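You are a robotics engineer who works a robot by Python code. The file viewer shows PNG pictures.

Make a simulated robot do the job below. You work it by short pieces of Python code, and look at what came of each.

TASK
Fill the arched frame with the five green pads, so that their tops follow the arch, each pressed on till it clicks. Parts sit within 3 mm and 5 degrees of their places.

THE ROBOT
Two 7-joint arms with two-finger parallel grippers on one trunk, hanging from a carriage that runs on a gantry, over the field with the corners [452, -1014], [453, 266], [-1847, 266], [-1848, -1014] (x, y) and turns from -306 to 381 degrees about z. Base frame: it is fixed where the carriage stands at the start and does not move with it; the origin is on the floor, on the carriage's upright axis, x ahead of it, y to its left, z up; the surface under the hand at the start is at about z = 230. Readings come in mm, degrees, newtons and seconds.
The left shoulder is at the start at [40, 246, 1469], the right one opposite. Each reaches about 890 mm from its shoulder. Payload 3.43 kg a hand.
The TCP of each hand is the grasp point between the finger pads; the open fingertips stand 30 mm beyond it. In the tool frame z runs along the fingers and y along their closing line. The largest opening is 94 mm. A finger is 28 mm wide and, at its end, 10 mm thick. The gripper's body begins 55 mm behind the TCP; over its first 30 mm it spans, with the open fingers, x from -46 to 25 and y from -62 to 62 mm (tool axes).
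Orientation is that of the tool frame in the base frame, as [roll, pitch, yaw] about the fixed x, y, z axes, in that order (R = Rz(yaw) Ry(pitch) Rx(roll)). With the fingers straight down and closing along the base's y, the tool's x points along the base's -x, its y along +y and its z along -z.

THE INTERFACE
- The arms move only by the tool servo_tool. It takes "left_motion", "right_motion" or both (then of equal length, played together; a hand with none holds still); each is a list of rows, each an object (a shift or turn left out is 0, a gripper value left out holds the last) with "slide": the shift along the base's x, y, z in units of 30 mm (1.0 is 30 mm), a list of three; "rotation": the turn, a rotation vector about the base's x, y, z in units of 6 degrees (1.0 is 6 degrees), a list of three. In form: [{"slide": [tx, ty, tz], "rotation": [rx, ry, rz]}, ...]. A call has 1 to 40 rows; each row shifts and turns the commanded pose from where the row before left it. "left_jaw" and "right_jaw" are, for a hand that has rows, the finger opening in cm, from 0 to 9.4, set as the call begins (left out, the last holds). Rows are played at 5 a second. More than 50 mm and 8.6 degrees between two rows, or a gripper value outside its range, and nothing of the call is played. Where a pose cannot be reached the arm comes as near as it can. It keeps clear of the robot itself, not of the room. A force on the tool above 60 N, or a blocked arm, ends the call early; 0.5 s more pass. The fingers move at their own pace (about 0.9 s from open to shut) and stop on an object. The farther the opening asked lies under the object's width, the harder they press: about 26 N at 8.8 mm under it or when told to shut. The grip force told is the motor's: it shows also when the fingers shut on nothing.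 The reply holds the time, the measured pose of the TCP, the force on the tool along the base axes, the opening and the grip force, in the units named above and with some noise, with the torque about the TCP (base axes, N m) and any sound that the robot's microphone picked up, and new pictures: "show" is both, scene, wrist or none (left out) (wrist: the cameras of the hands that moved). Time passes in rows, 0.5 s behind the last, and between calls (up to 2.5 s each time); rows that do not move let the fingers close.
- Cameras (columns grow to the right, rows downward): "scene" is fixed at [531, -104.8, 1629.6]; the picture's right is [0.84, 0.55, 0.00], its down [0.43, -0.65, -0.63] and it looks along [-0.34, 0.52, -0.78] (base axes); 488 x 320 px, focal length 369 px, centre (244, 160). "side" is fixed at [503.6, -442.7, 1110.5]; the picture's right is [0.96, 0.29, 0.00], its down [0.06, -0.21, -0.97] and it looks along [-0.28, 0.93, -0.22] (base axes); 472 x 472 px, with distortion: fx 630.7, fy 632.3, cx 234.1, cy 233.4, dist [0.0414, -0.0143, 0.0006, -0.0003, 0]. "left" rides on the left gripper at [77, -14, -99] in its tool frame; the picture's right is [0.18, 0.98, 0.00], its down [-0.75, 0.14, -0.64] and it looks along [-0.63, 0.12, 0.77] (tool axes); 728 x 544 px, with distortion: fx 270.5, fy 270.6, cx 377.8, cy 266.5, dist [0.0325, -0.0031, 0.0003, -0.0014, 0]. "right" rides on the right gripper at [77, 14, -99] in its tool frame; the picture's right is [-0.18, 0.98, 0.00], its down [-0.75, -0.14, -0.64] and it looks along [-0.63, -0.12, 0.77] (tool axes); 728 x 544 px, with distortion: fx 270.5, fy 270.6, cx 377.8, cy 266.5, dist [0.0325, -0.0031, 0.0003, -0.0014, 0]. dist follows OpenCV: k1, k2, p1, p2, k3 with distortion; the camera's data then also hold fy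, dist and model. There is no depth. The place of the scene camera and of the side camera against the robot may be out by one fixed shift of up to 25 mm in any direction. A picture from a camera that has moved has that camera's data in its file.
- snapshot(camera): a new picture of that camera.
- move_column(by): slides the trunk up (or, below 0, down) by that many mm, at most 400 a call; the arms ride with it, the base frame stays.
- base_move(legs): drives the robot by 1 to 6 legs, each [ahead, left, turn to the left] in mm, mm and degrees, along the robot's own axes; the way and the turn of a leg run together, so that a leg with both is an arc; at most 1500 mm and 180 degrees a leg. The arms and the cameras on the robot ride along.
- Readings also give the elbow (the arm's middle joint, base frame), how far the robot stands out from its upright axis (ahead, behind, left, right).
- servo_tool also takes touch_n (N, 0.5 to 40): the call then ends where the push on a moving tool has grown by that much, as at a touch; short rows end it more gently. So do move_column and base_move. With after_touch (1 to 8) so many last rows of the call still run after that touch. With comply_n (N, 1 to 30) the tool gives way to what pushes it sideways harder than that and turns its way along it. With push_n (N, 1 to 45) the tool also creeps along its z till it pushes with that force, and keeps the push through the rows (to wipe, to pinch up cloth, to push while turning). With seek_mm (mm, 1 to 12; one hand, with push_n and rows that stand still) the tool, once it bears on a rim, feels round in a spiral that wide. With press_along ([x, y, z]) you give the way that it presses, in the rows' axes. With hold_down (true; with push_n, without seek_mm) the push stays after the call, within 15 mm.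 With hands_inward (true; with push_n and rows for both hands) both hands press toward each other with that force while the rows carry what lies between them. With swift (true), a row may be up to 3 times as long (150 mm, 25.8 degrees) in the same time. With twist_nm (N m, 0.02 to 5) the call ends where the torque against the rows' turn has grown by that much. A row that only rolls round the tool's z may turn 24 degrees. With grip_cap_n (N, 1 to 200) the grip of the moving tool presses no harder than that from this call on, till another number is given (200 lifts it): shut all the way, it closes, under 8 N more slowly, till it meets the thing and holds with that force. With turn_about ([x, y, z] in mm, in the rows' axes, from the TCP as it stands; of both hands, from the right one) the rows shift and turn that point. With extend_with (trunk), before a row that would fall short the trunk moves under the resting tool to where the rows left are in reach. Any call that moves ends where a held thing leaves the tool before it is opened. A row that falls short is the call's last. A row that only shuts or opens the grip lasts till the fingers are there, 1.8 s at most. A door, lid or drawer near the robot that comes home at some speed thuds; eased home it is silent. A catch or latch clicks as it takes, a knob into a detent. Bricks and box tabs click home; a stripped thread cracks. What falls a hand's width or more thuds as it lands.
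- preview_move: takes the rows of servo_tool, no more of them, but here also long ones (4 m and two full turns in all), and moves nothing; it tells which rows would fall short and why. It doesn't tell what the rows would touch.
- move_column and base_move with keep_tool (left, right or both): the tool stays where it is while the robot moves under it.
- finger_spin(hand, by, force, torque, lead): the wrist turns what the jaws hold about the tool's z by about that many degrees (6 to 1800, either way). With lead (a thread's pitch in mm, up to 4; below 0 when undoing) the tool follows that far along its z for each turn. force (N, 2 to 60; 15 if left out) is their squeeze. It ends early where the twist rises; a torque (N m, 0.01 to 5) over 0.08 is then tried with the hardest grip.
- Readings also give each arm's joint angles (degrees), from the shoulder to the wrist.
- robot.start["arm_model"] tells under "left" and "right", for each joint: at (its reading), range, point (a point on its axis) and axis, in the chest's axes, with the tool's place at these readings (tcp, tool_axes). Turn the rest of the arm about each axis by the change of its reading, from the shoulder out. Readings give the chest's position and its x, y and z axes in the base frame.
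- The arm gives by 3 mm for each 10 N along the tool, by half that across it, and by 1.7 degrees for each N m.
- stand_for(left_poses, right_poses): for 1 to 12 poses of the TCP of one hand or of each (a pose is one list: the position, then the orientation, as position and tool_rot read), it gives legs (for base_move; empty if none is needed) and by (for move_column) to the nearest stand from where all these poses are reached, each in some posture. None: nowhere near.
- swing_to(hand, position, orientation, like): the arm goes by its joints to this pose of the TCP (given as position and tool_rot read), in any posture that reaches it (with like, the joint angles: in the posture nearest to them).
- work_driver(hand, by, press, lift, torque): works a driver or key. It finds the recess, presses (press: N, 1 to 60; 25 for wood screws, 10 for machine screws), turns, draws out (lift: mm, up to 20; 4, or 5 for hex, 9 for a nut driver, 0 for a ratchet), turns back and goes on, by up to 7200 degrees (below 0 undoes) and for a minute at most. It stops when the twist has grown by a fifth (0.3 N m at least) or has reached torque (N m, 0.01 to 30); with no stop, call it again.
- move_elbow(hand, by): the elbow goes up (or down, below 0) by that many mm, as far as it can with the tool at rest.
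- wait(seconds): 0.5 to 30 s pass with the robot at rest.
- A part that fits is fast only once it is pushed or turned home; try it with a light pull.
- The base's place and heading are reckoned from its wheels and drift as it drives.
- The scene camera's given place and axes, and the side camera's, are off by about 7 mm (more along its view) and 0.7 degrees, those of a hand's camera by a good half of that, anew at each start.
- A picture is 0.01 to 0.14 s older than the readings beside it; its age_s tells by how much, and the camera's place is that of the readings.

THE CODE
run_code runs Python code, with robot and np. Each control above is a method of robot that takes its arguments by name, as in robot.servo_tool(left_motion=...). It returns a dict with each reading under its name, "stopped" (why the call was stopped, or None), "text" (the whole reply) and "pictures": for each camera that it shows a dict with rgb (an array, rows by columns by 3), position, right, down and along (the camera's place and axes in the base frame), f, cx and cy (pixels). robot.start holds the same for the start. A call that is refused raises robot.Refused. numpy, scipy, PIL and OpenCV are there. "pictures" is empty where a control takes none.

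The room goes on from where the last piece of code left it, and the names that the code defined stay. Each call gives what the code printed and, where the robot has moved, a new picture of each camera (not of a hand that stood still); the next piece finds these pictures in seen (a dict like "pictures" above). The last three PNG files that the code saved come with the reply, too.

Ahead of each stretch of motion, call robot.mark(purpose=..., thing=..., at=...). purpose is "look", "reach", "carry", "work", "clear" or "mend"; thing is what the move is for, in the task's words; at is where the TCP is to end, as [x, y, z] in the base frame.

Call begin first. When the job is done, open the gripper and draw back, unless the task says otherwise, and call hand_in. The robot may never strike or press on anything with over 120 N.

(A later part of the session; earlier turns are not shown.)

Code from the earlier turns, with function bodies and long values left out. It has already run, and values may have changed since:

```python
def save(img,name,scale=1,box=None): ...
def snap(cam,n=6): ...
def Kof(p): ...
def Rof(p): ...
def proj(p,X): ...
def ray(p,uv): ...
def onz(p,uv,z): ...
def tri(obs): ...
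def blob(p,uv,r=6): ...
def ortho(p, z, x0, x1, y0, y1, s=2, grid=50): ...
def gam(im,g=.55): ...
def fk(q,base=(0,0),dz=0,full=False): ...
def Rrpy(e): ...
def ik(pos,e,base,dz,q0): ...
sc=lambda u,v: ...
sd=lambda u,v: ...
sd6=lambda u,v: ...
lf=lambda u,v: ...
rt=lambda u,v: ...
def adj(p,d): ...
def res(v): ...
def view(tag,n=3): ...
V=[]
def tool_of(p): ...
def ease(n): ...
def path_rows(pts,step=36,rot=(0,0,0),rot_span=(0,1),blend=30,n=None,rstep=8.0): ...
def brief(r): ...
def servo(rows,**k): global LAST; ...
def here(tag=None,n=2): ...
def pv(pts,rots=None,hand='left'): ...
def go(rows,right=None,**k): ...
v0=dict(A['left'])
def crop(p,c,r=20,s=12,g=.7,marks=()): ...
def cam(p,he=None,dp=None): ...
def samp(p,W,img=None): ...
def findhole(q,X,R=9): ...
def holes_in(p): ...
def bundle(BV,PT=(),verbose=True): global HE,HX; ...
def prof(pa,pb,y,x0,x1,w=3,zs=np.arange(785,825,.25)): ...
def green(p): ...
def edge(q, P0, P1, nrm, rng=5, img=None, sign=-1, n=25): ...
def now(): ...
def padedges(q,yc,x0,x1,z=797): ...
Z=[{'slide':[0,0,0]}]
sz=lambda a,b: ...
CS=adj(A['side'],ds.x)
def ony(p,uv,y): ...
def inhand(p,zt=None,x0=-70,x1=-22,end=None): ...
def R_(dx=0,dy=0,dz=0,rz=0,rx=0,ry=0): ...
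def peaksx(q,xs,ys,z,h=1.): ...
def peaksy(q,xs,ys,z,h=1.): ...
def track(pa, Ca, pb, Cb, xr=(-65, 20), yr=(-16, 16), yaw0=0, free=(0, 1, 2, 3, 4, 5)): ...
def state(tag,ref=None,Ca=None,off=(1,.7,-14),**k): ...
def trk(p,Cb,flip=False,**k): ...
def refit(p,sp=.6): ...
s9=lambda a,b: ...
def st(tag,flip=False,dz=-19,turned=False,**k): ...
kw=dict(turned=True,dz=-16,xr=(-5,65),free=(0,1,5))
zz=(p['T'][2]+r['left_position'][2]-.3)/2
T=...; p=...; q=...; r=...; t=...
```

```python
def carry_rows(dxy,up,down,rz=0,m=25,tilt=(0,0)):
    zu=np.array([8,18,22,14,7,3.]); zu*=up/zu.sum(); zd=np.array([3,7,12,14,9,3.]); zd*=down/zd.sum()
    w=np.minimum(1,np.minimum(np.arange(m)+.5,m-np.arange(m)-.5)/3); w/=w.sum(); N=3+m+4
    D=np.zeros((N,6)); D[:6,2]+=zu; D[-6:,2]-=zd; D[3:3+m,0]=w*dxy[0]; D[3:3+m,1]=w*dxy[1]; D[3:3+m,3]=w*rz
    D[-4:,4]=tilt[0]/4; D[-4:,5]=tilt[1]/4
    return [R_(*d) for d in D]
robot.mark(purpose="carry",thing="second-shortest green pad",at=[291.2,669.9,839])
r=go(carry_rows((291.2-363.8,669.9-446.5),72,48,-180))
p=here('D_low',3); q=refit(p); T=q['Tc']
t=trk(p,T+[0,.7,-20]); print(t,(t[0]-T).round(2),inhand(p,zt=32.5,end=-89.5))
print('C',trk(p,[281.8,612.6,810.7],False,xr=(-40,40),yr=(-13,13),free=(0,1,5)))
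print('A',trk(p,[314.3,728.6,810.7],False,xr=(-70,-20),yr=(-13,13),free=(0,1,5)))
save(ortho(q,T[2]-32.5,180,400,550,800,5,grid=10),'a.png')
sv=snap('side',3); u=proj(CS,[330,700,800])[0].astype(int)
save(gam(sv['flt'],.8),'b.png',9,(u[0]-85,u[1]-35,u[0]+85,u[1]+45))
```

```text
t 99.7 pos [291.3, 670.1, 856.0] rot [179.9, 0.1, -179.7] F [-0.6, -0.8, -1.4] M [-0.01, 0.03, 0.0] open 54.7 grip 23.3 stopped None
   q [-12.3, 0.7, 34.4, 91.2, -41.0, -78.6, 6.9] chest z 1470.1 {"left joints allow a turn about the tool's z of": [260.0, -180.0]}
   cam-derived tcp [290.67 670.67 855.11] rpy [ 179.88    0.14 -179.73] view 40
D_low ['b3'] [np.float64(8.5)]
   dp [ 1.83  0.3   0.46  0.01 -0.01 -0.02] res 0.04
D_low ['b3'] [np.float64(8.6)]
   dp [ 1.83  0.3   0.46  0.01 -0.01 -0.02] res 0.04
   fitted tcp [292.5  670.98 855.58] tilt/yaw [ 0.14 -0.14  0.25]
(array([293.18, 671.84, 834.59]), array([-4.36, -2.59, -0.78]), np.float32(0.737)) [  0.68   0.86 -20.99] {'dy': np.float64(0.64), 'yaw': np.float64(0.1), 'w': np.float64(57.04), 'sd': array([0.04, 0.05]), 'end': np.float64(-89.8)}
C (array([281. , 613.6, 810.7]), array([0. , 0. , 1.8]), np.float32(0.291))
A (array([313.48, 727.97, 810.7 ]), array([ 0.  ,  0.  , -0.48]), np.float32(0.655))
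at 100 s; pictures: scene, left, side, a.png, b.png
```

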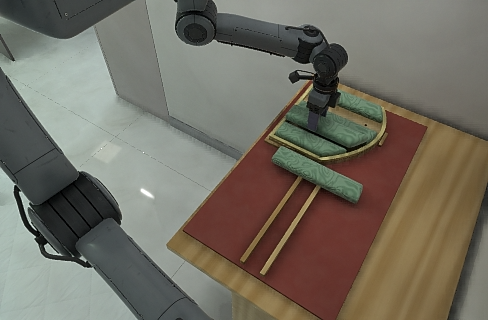

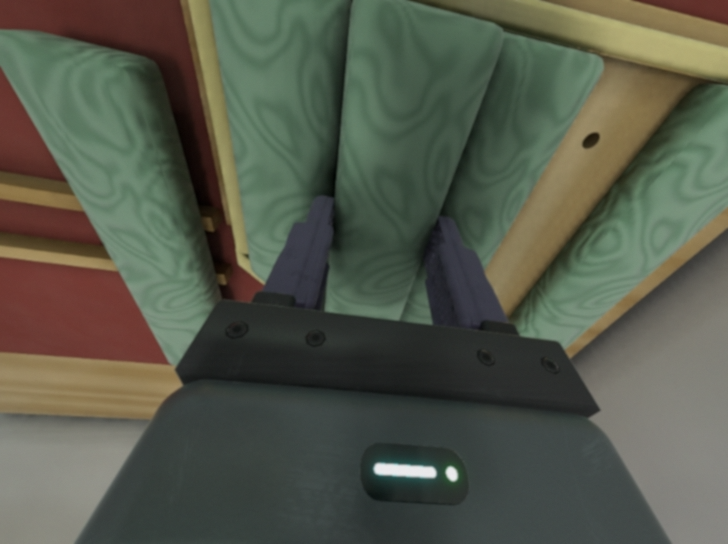

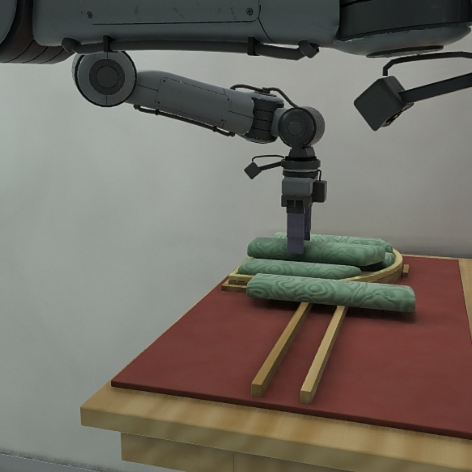

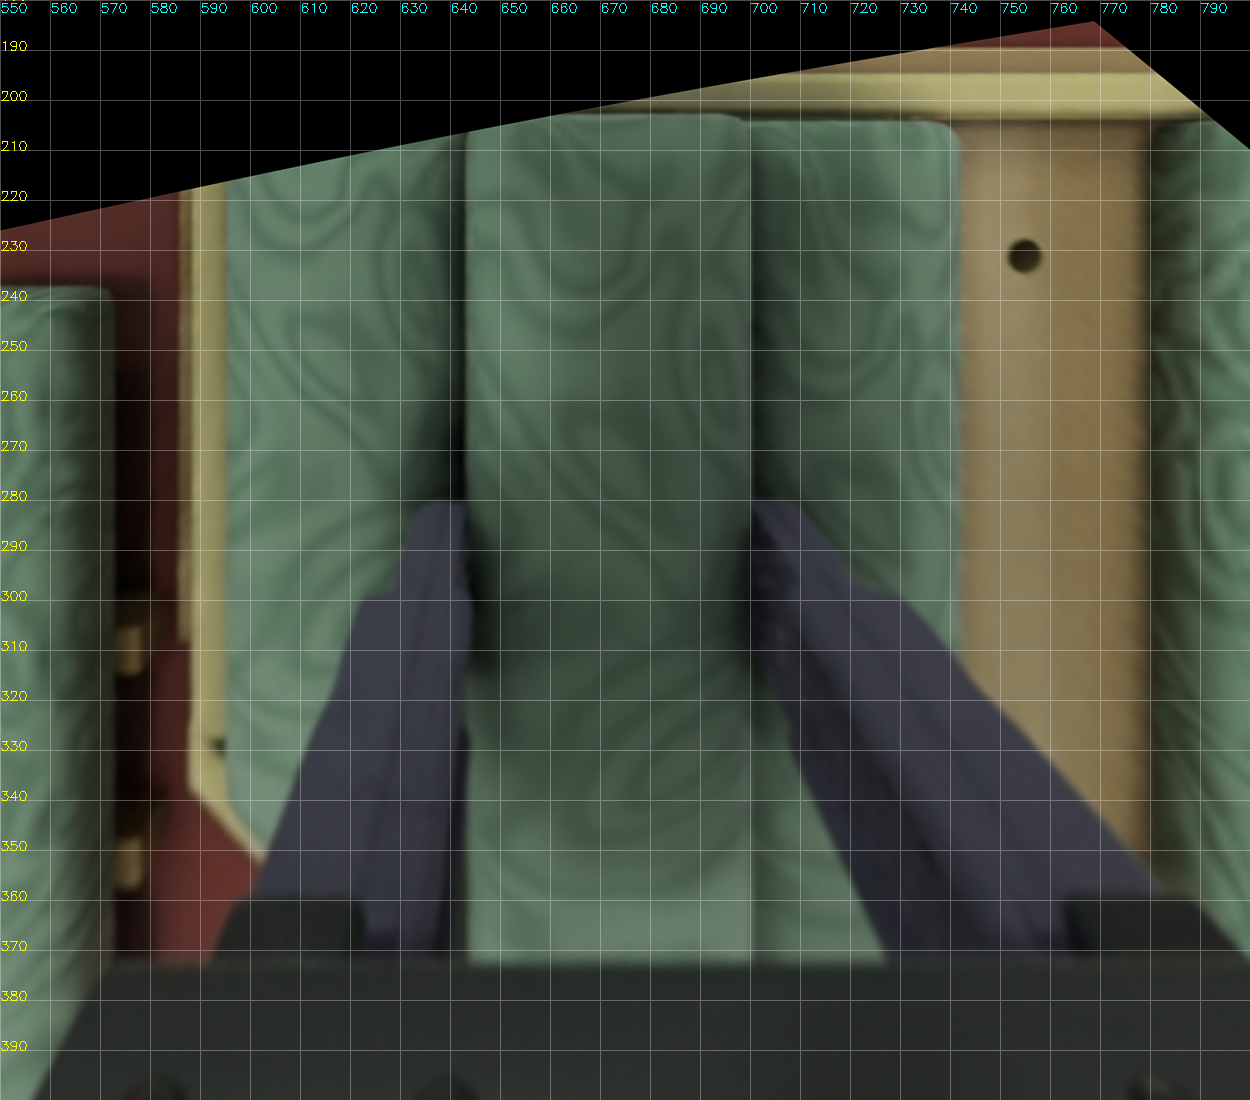

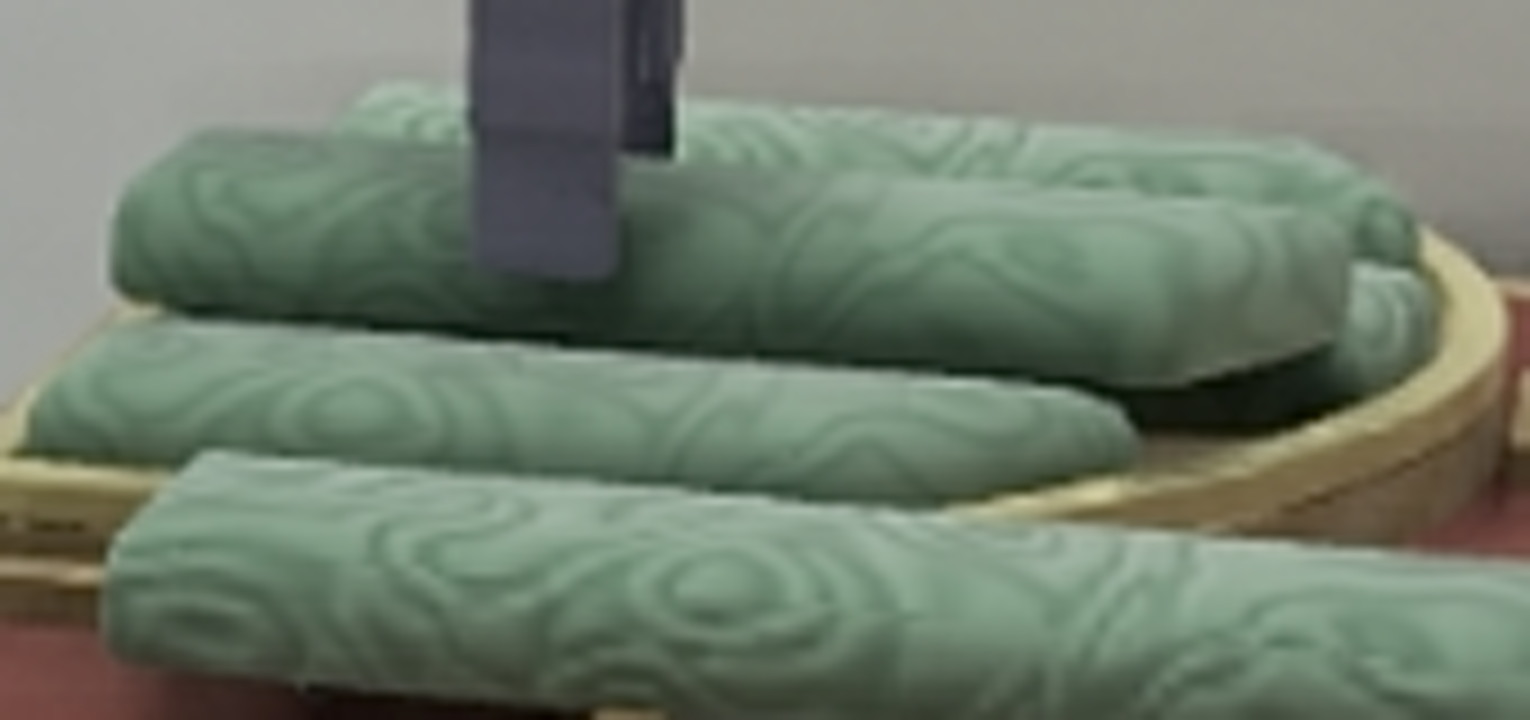

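```python
def silh(q,yc,sg,zc=795.4):
    th=np.linspace(0,2*np.pi,1440); y=yc+28.5*np.sign(np.cos(th))*np.abs(np.cos(th))**(2/3); z=zc+15.2*np.sign(np.sin(th))*np.abs(np.sin(th))**(2/3)
    c=q['position']; yp=c[1]+(y-c[1])*(c[2]-800)/(c[2]-z); return yp.max() if sg>0 else yp.min()
def silerr(q,yc,sg,x0,x1):
    y=silh(q,yc,sg); E=edge(q,[x0,y,800],[x1,y,800],[0,sg,0],3,img=q['flt'][...,0].astype(np.float32),sign=0); return round(float(np.median(E[:,1])-y),2),round(float(E[:,1].std()),2)
print('C outer',silerr(q,612.64,-1,235,330),'A outer',silerr(q,728.56,1,215,310))
r=servo([R_(-.7,-.7,-5,rz=-.15),R_(dz=-4),R_(dz=-3)]+[R_(dz=-1.5)]*6,touch_n=4)
p=st('D_touch',dz=-21); q=cam(p); print(inhand(p,zt=32.5,end=-89.5))
print('C outer',silerr(q,612.64,-1,235,330),'A outer',silerr(q,728.56,1,215,300))
```

```text
C outer (0.5, 0.24) A outer (-0.4, 0.56)
t 101.5 pos [291.1, 669.9, 841.3] rot [179.9, 0.1, -179.7] F [-0.3, -0.7, 0.2] M [-0.02, 0.01, -0.05] open 54.7 grip 23.4 stopped stopped in row 6 (left hand): the force on the tool changed by as much as was asked; the commanded pose now lies on the row's line, as far along as the tool got
   q [-12.9, 2.5, 31.9, 88.6, -38.7, -75.9, 7.2] chest z 1470.1 {"left joints allow a turn about the tool's z of": [260.0, -160.0], 'stopped in row 6 (left hand)': "the force on the tool changed by as much as was asked; the commanded pose now lies on the row's line, as far along as the tool got"}
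D_touch ['b3'] [np.float64(8.5)]
   dp [ 0.82 -0.09 -0.   -0.   -0.01 -0.01] res 0.02
D_touch ['b3'] [np.float64(8.5)]
   dp [ 0.82 -0.09 -0.   -0.   -0.01 -0.01] res 0.02
   fitted tcp [292.11 669.91 841.43] tilt/yaw [ 0.08 -0.02  0.11]
   pad (array([292.52, 670.66, 820.83]), array([-4.52, -2.16, -0.85]), np.float32(0.738)) [  0.41   0.75 -20.6 ]
{'dy': np.float64(0.76), 'yaw': np.float64(-0.04), 'w': np.float64(57.06), 'sd': array([0.05, 0.05]), 'end': np.float64(-89.9)}
C outer (0.6, 0.18) A outer (-0.3, 0.37)
at 101 s; pictures: scene, left, side
```

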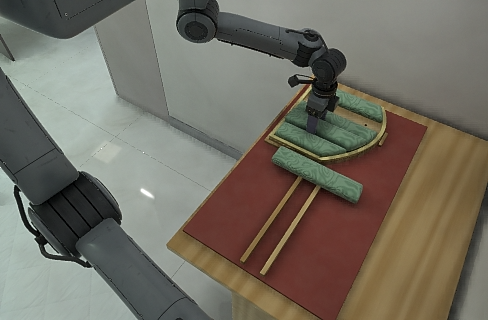

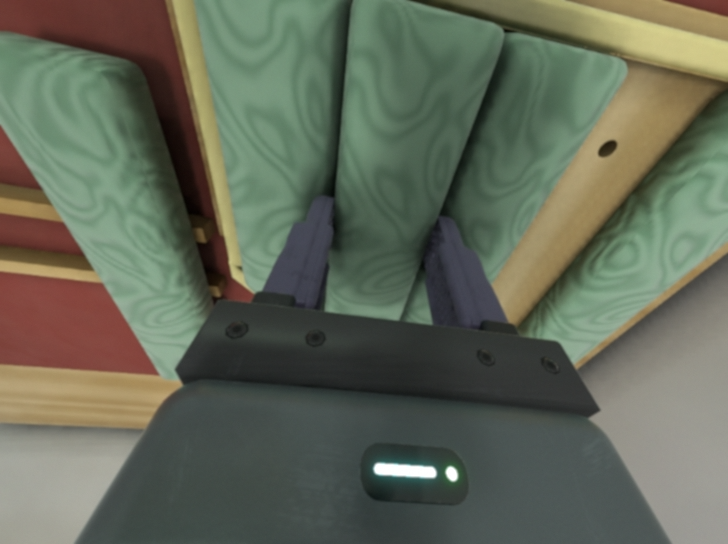

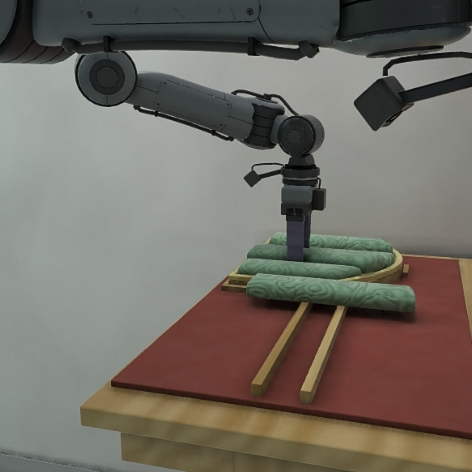

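```python
r=servo(Z,left_jaw=6.0)
p=st('D_rel',dz=-30); q=cam(p)
sv=snap('side',3); u=proj(CS,[330,700,800])[0].astype(int)
save(gam(sv['flt'],.8),'b.png',9,(u[0]-85,u[1]-35,u[0]+85,u[1]+45))
```

```text
t 102.2 pos [291.1, 669.8, 841.7] rot [-179.9, 0.0, 179.8] F [-0.3, -0.6, 1.8] M [0.0, 0.05, 0.02] open 59.7 grip 0.0 stopped None
   q [-12.8, 2.5, 32.0, 88.7, -39.0, -75.9, 6.9] chest z 1470.1 {'left_mean force': [-0.2, -0.18, 1.13], "left joints allow a turn about the tool's z of": [260.0, -160.0]}
D_rel ['b3'] [np.float64(8.5)]
   dp [ 0.15  0.25  0.32  0.01  0.   -0.01] res 0.02
D_rel ['b3'] [np.float64(8.5)]
   dp [ 0.15  0.25  0.32  0.01  0.   -0.01] res 0.02
   fitted tcp [292.13 670.33 841.2 ] tilt/yaw [ 0.07 -0.05 -0.4 ]
   pad (array([292.19, 671.08, 810.18]), array([-6.31, -2.1 , -1.68]), np.float32(0.775)) [  0.06   0.75 -31.02]
at 102 s; pictures: scene, left, side, b.png
```

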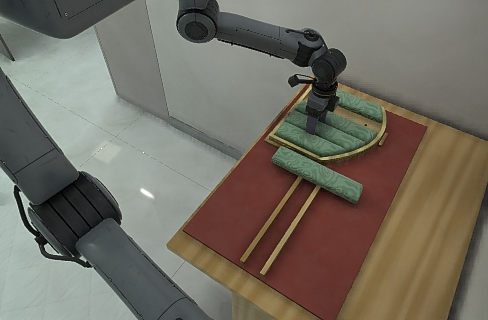

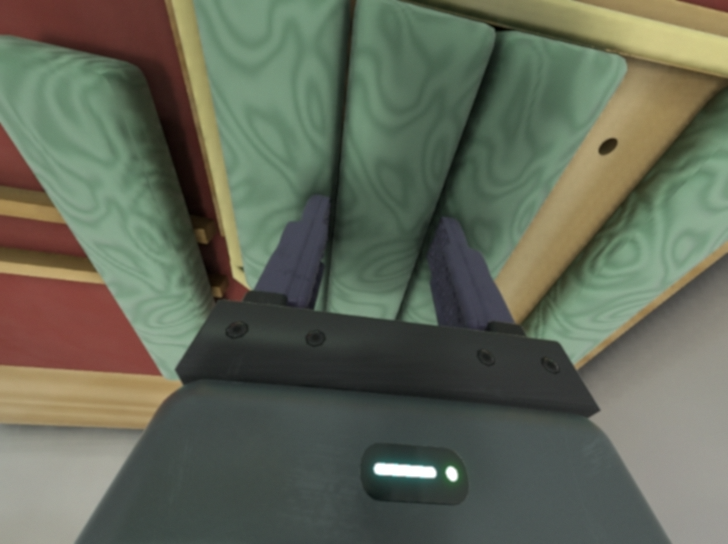

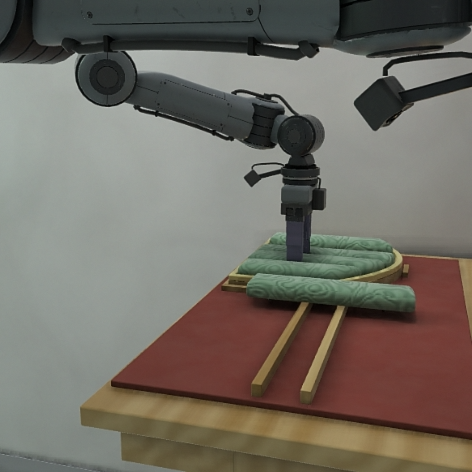

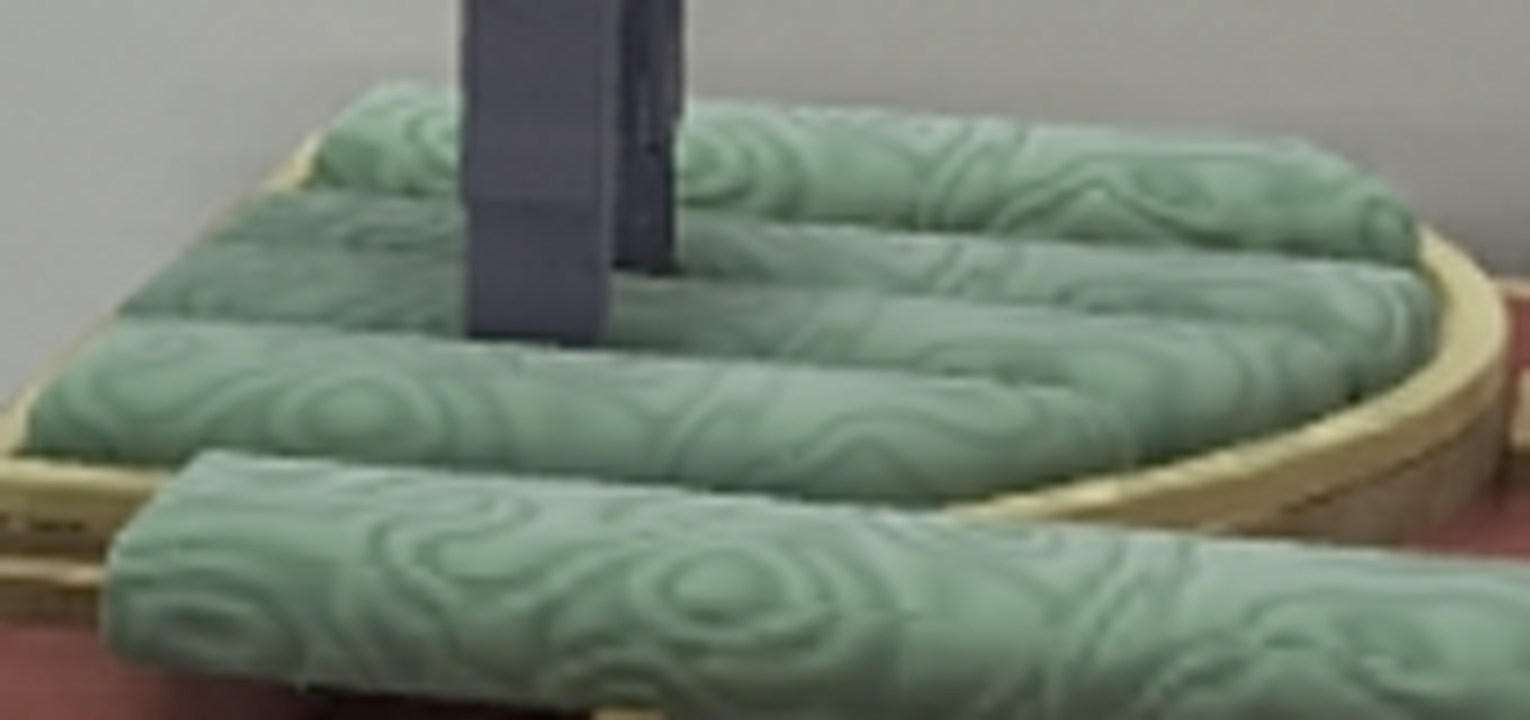

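```python
robot.mark(purpose="work",thing="second-shortest green pad",at=[291.5,670.3,842])
r=servo([R_(dz=5,rz=.3),R_(dz=2),R_(),R_(dz=-2.5),R_(dz=-2.5),R_(dz=-2),R_(dz=-2),R_(dz=-2)]+Z*2,left_jaw=1.6)
p=st('D_press',dz=-32,xr=(-70,-30),free=(0,1,2,5))
sv2=snap('side',3)
save(gam(sv2['flt'],.8),'b.png',9,(u[0]-85,u[1]-35,u[0]+85,u[1]+45))
```

```text
t 104.3 pos [290.9, 670.6, 843.6] rot [-180.0, 0.0, -179.8] F [-2.4, -2.8, 19.0] M [-0.14, 0.07, 0.03] open 16.3 grip 0.4 stopped None
   q [-12.6, 2.2, 32.5, 88.8, -39.4, -76.3, 7.0] chest z 1470.2 {'left_mean force': [-3.02, -3.39, 18.44], "left joints allow a turn about the tool's z of": [260.0, -160.0], 'heard': 'snap'}
D_press ['b3'] [np.float64(8.5)]
   dp [ 1.3   0.33  0.55  0.01 -0.   -0.02] res 0.04
D_press ['b3'] [np.float64(8.5)]
   dp [ 1.3   0.33  0.55  0.01 -0.   -0.02] res 0.04
   fitted tcp [292.07 670.78 843.57] tilt/yaw [-0.06 -0.11  0.05]
   pad (array([291.78, 671.03, 809.18]), array([ 0.  ,  0.  , -0.37]), np.float32(0.735)) [ -0.29   0.25 -34.39]
at 104 s; pictures: scene, left, side, b.png
```

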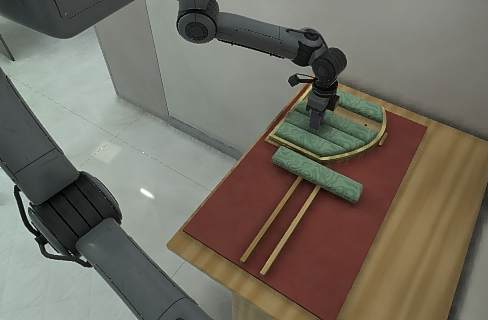

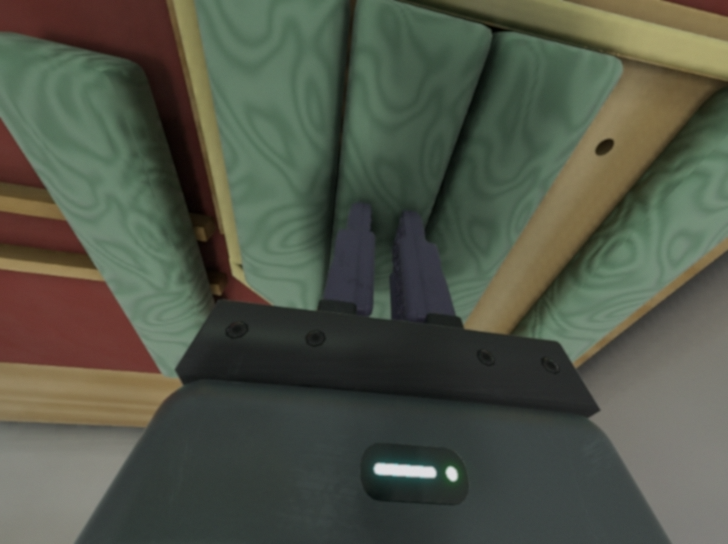

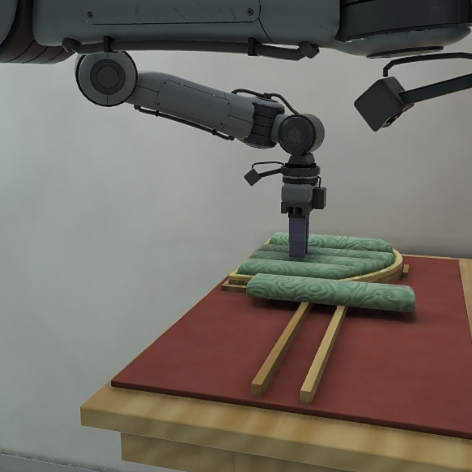

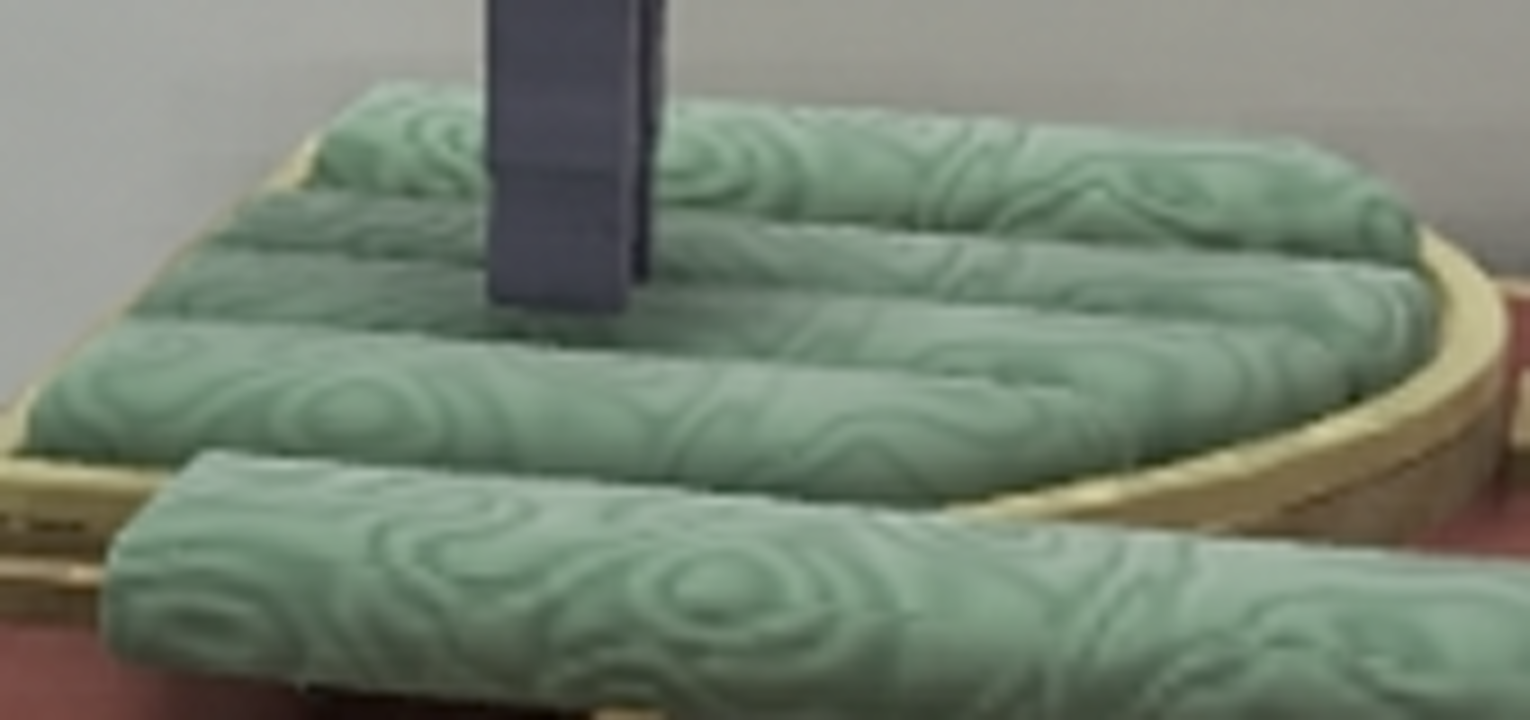

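```python
robot.mark(purpose="clear",thing="second-shortest green pad",at=[291.5,670.3,856])
r=servo([R_(dz=7),R_(dz=11)])
c=np.array(r['left_position'])+[.5,.2,-.2]
robot.mark(purpose="reach",thing="longest green pad",at=[367.5,520,830])
r=go(path_rows([c,[310,635,876],[367.5,520,876],[367.5,520,855]],step=32,blend=20),left_jaw=6.8)
p=here('aboveE',2); q=cam(p)
print(trk(p,[367.5,520.6,809.5],free=(0,1,5)),padedges(q,520.6,300,350),peaksx(q,np.arange(320,415,.25),np.arange(420,470,1.),780,2))
```

```text
t 105.2 pos [291.6, 669.0, 856.3] rot [179.9, 0.0, -179.8] F [-0.3, 0.3, -0.6] M [0.03, -0.02, -0.03] open 16.2 grip 0.0 stopped None
   q [-12.5, 0.4, 34.5, 91.6, -41.1, -78.8, 6.8] chest z 1470.0 {"left joints allow a turn about the tool's z of": [260.0, -180.0]}
t 107.1 pos [365.8, 522.4, 855.2] rot [179.9, 0.0, -179.7] F [-0.1, 0.1, -0.6] M [0.0, -0.03, -0.04] open 68.0 grip 0.1 stopped None
   q [-8.4, 3.7, 5.1, 89.4, -26.3, -80.3, 21.6] chest z 1470.1 {"left joints allow a turn about the tool's z of": [290.0, -160.0]}
   cam-derived tcp [365.5  521.28 853.71] rpy [ 179.89    0.14 -179.86] view 44
(array([366.55, 520.04, 809.5 ]), array([ 0.  ,  0.  , -0.46]), np.float32(0.877)) [[492.33  -0.12   0.14]
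 [548.85  -0.15   0.04]] [(329.5, 5.3), (333.25, 5.8), (345.0, -9.3), (389.0, 5.9), (401.25, -6.1)]
at 107 s; pictures: scene, left, side
```

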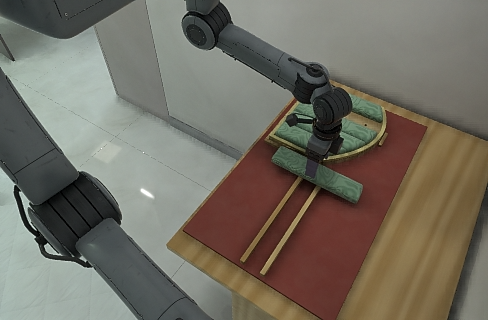

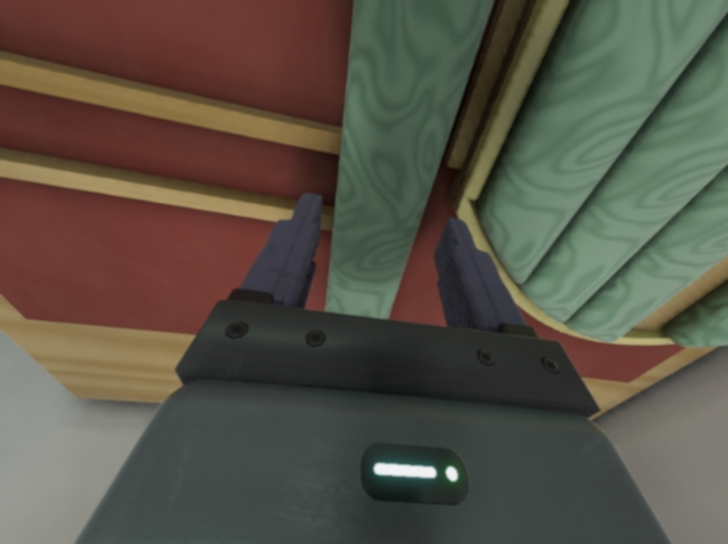

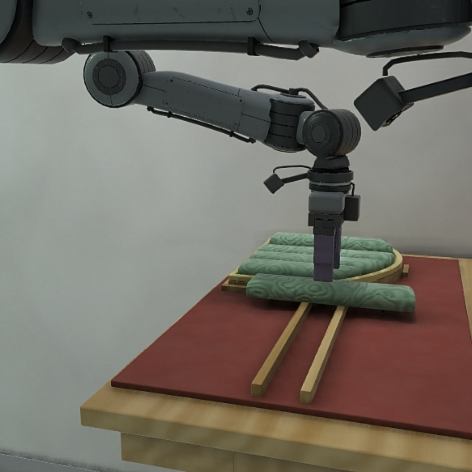

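```python
r=go(path_rows([[0,0,0],[1,-1.5,-24]],step=12),touch_n=8)
p=here('E_open',2); q=cam(p); T=q['Tc']; t=trk(p,[367.5,T[1]+.7,810]); print(t,(t[0]-T).round(2),peaksx(q,np.arange(320,415,.25),np.arange(430,470,1.),780,2))
zz=(p['T'][2]+r['left_position'][2]-.3)/2; print('z',zz)
if r['stopped'] is None and 828.3<zz<832:
    r=servo(Z,left_jaw=4.6)
    p=here('E_shut',2); q=cam(p); T=q['Tc']; t=trk(p,[367.5,T[1]+.7,810]); print(t,(t[0]-T).round(2),inhand(p,zt=33),peaksx(q,np.arange(320,415,.25),np.arange(430,470,1.),780,2))
for pp in [v0,V[2],V[6],V[7],V[40]]:
    qq=cam(pp); E=edge(qq,[243,505,797],[243,535,797],[-1,0,0],4); print(pp['tag'],qq['position'].round(0),len(E),np.median(E[:,0]).round(2),peaksx(qq,np.arange(320,415,.25),np.arange(480,486,1.) if pp in (v0,) else np.arange(406,414,1.),780,2) if pp is v0 else '')
```

```text
t 108.7 pos [367.4, 520.0, 830.8] rot [179.9, 0.0, -179.8] F [-0.6, 0.5, 0.3] M [0.0, -0.05, -0.02] open 68.0 grip 0.0 stopped None
   q [-7.0, 5.5, 2.3, 84.1, -24.1, -76.0, 21.9] chest z 1470.1 {"left joints allow a turn about the tool's z of": [320.0, -130.0]}
   cam-derived tcp [367.84 520.11 829.58] rpy [ 179.88    0.11 -179.78] view 45
(array([367.96, 520.7 , 809.1 ]), array([-3.31, -3.63, -1.25]), np.float32(0.876)) [  0.12   0.59 -20.48] [(329.75, 5.4), (333.75, 5.6), (345.75, -9.2), (390.0, 4.7), (402.25, -5.2)]
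z 830.0415372188918
t 109.4 pos [367.4, 520.1, 830.8] rot [179.9, 0.0, -179.8] F [-0.6, -0.3, -0.4] M [-0.07, -0.02, 0.02] open 54.8 grip 22.4 stopped None
   q [-7.0, 5.5, 2.3, 84.1, -24.1, -76.0, 22.0] chest z 1470.1 {'left_mean force': [0.12, 0.03, 0.01], "left joints allow a turn about the tool's z of": [320.0, -130.0]}
   cam-derived tcp [367.85 520.25 829.59] rpy [ 179.85    0.12 -179.79] view 46
(array([367.97, 520.58, 808.38]), array([-3.3 , -3.99, -1.14]), np.float32(0.847)) [  0.12   0.33 -21.21] {'dy': np.float64(0.7), 'yaw': np.float64(0.1), 'w': np.float64(57.01), 'sd': array([0.12, 0.06])} [(329.75, 5.9), (333.75, 6.3), (345.75, -10.1), (390.0, 6.9), (402.0, -8.4)]
start [ 245.  462. 1113.] 25 243.0 [(330.0, 2.0), (346.25, -2.6), (390.0, 2.8), (402.75, -3.4)]
overC [ 271.  369. 1031.] 25 242.9 
C_over0 [ 203.  597. 1017.] 25 240.7 
C_low [202. 594. 941.] 25 239.9 
D_low [213. 654. 955.] 25 241.9
at 109 s; pictures: scene, left, side
```

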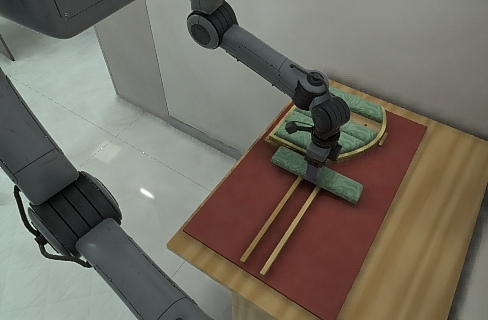

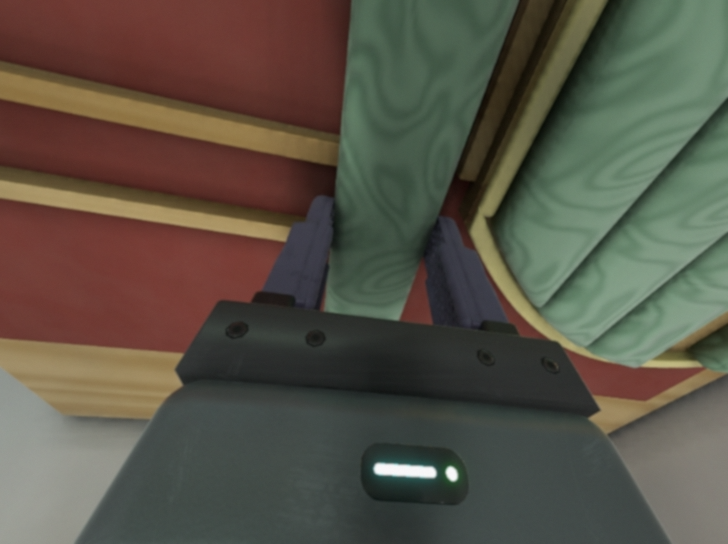

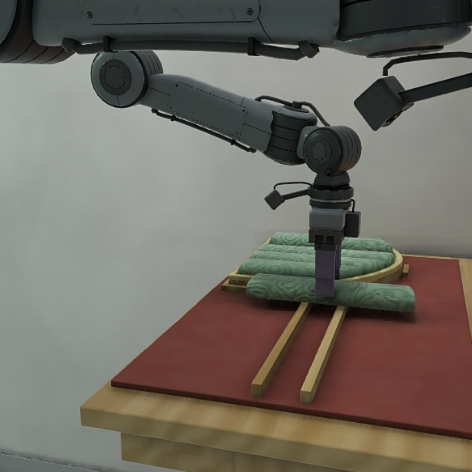

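```python
robot.mark(purpose="carry",thing="longest green pad",at=[326,785.7,842])
c=np.array([368.2,520.2,830.2])
r=go(path_rows([c,c+[0,0,70],[326.75,785.8,900],[326.75,785.8,854]],step=34,blend=22,rot=(0,0,-.1)))
p=here('E_low',3)
def locE(p):
    q=cam(p); T=q['Tc']
    t=trk(p,T+[0,.7,-21]); print('held',t,(t[0]-T).round(2),inhand(p,zt=33.3))
    for z in (809.5,810.7):
        print(z,'A',trk(p,[314.3,728.56,z],False,xr=(-55,0),yr=(-14,12),free=(0,1,5)),'B',trk(p,[301.75,844.5,z],False,xr=(-60,15),yr=(-12,14),free=(0,1,5)))
    print('B outer',silerr(q,844.5,1,240,330),'groove',peaksy(q,np.arange(270,340,1.),np.arange(690,710,.25),800,1.5),'expected A far edge',silh(q,728.56,-1))
    return q
q=locE(p); T=q['Tc']
save(ortho(q,810,200,430,650,920,5,grid=10),'a.png')
sv=snap('side',3); u=proj(CS,[335,760,800])[0].astype(int)
save(gam(sv['flt'],.8),'b.png',9,(u[0]-85,u[1]-35,u[0]+85,u[1]+45))
```

```text
t 112.9 pos [325.8, 785.5, 854.3] rot [179.9, 0.0, -179.7] F [-0.3, -0.5, -0.2] M [0.0, 0.0, 0.0] open 54.7 grip 22.3 stopped None
   q [-0.3, 10.8, 43.1, 72.8, -38.7, -77.2, -5.5] chest z 1469.9 {"left joints allow a turn about the tool's z of": [250.0, -360.0]}
   cam-derived tcp [325.87 785.75 853.27] rpy [ 179.98    0.12 -179.85] view 47
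held (array([325.79, 786.05, 832.66]), array([-4.32, -3.3 , -1.05]), np.float32(0.692)) [ -0.08   0.3  -20.61] {'dy': np.float64(0.71), 'yaw': np.float64(0.05), 'w': np.float64(57.1), 'sd': array([0.09, 0.04])}
809.5 A (array([312.6 , 728.43, 809.5 ]), array([0.  , 0.  , 0.35]), np.float32(0.84)) B (array([300.02, 844.29, 809.5 ]), array([0.  , 0.  , 0.65]), np.float32(0.814))
810.7 A (array([312.35, 728.87, 810.7 ]), array([0.  , 0.  , 0.51]), np.float32(0.835)) B (array([299.77, 843.59, 810.7 ]), array([0.  , 0.  , 0.59]), np.float32(0.808))
B outer (-1.5, 0.11) groove [(697.0, -3.8), (701.25, 12.6)] expected A far edge 699.9331098877811
at 113 s; pictures: scene, left, side, a.png, b.png
```

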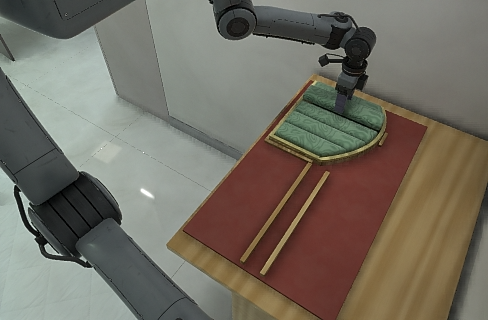

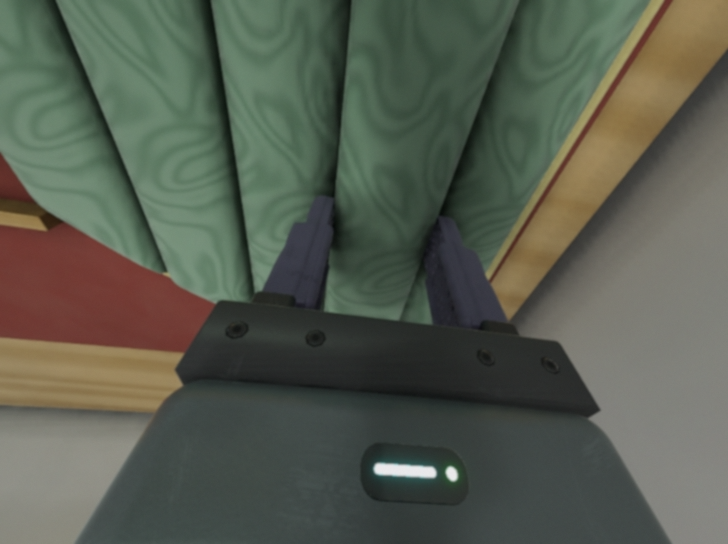

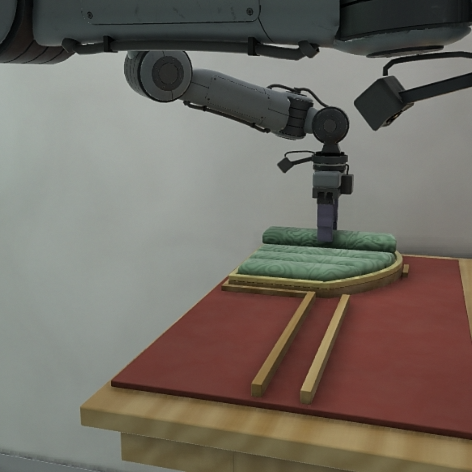

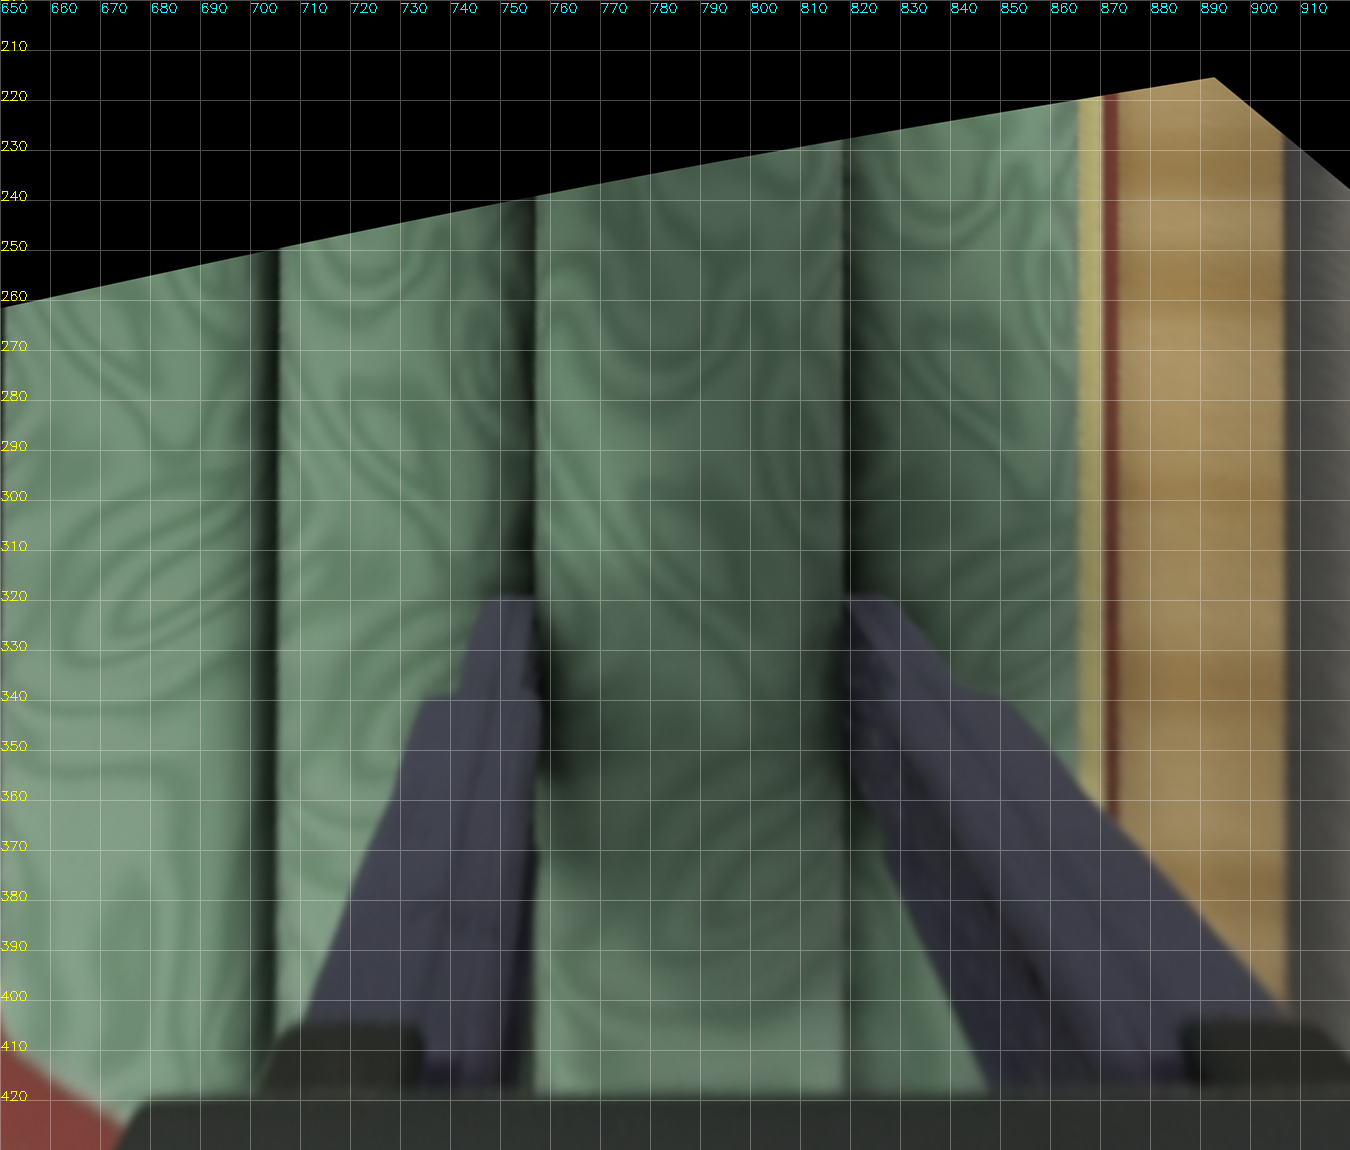

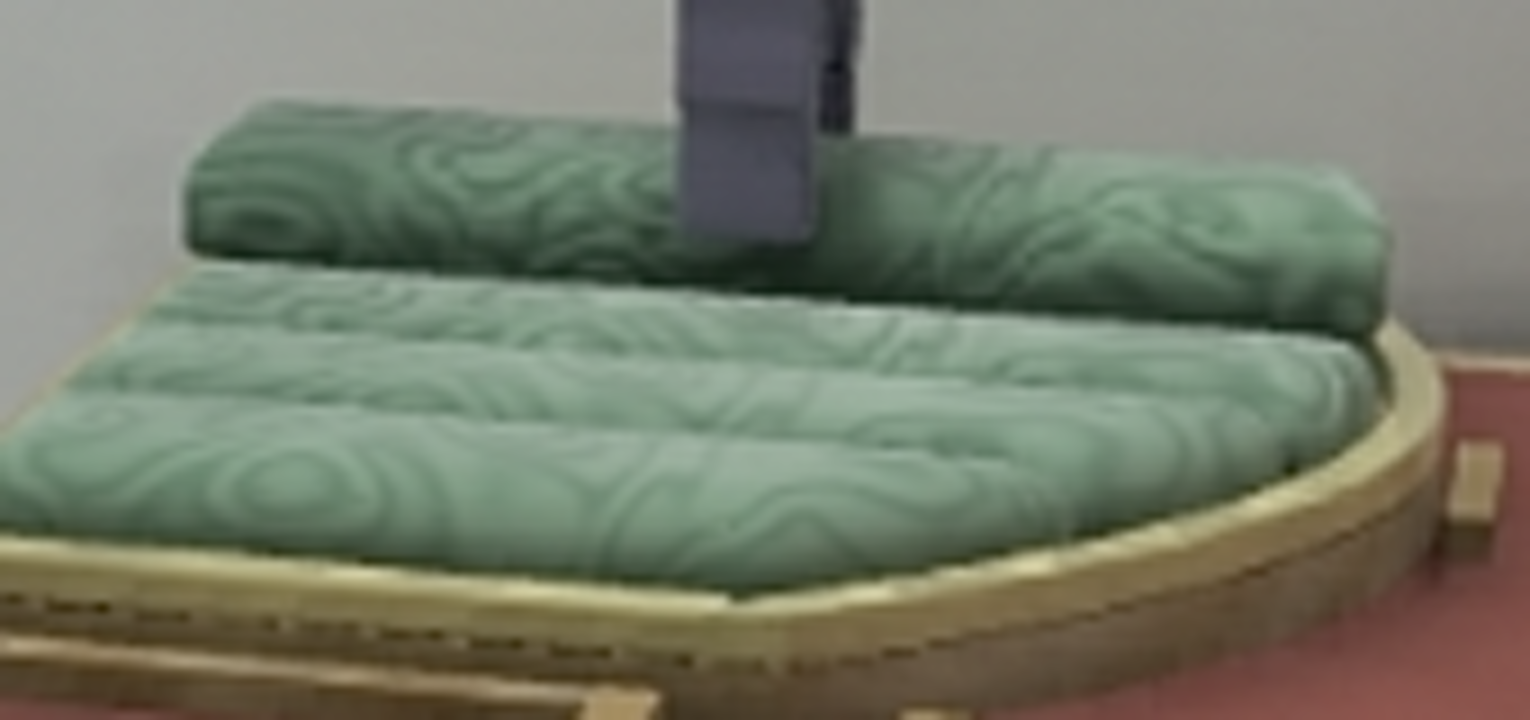

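```python
r=servo([R_(-.3,-.15,-4),R_(dz=-4),R_(dz=-2.5)]+[R_(dz=-1.5)]*5,touch_n=4)
p=here('E_touch',3); q=locE(p)
```

```text
t 114.6 pos [325.0, 784.5, 841.2] rot [180.0, 0.0, -179.8] F [-0.1, 0.3, 0.8] M [-0.04, 0.06, -0.02] open 54.7 grip 22.6 stopped stopped in row 6 (left hand): the force on the tool changed by as much as was asked; the commanded pose now lies on the row's line, as far along as the tool got
   q [-0.5, 11.8, 41.3, 70.3, -37.1, -74.8, -5.7] chest z 1469.9 {"left joints allow a turn about the tool's z of": [250.0, -350.0], 'stopped in row 6 (left hand)': "the force on the tool changed by as much as was asked; the commanded pose now lies on the row's line, as far along as the tool got"}
   cam-derived tcp [324.75 784.78 842.61] rpy [-179.94    0.16 -179.87] view 48
held (array([324.76, 785.07, 821.84]), array([-3.67, -3.5 , -1.07]), np.float32(0.713)) [  0.01   0.29 -20.77] {'dy': np.float64(0.71), 'yaw': np.float64(0.02), 'w': np.float64(57.04), 'sd': array([0.09, 0.05])}
809.5 A (array([312.32, 727.44, 809.5 ]), array([ 0.  ,  0.  , -0.21]), np.float32(0.916)) B (array([299.69, 845.6 , 809.5 ]), array([0.  , 0.  , 0.65]), np.float32(0.845))
810.7 A (array([312.04, 727.9 , 810.7 ]), array([ 0.  ,  0.  , -0.11]), np.float32(0.915)) B (array([299.43, 844.82, 810.7 ]), array([0.  , 0.  , 0.57]), np.float32(0.85))
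B outer (0.0, 0.12) groove [(696.0, -3.7), (700.25, 12.9)] expected A far edge 699.8554273310488
at 115 s; pictures: scene, left, side
```

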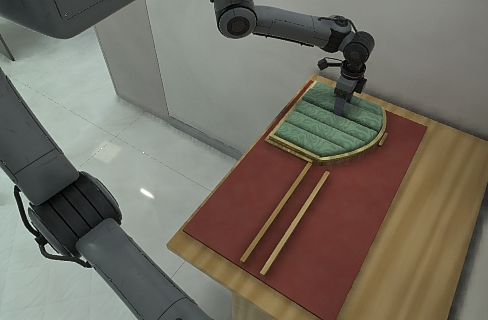

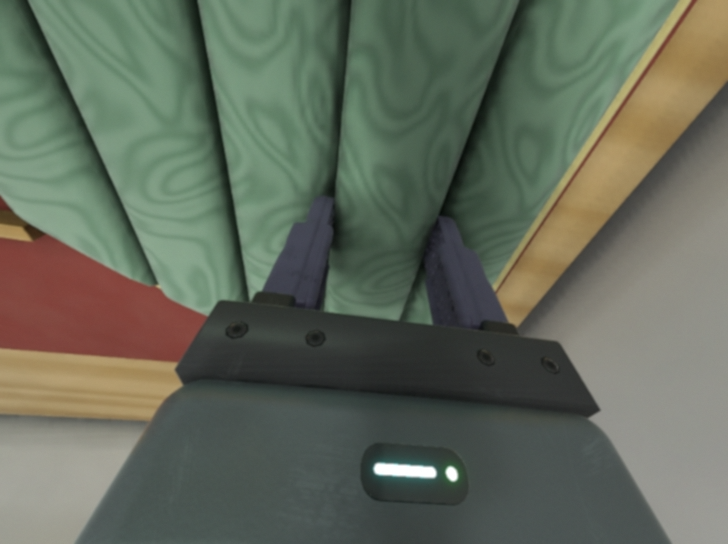

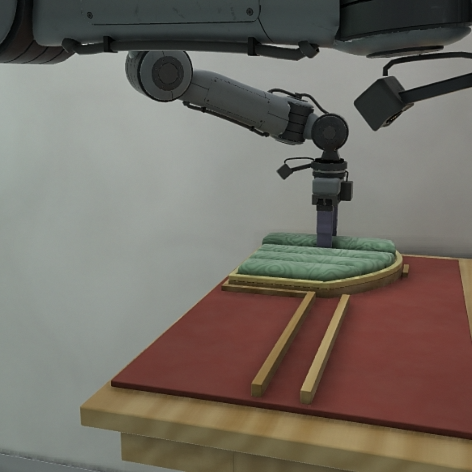

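```python
r=servo(Z,left_jaw=6.0)
p=here('E_rel',3); q=cam(p); T=q['Tc']; t=trk(p,[325,786.3,811]); print(t,(t[0]-T).round(2))
sv=snap('side',3)
save(gam(sv['flt'],.8),'b.png',9,(u[0]-85,u[1]-35,u[0]+85,u[1]+45))
```

```text
t 115.4 pos [325.0, 785.0, 841.6] rot [180.0, 0.0, -179.8] F [0.0, 1.5, 0.6] M [-0.04, -0.01, -0.02] open 59.4 grip 0.1 stopped None
   q [-0.4, 11.8, 41.4, 70.3, -37.1, -74.8, -5.7] chest z 1469.9 {'left_mean force': [0.22, 0.36, 0.3], "left joints allow a turn about the tool's z of": [250.0, -350.0]}
   cam-derived tcp [324.84 785.26 842.99] rpy [-179.94    0.15 -179.88] view 49
(array([325.61, 786.6 , 811.91]), array([-4.85, -3.22, -0.94]), np.float32(0.735)) [  0.77   1.34 -31.08]
at 115 s; pictures: scene, left, side, b.png
```

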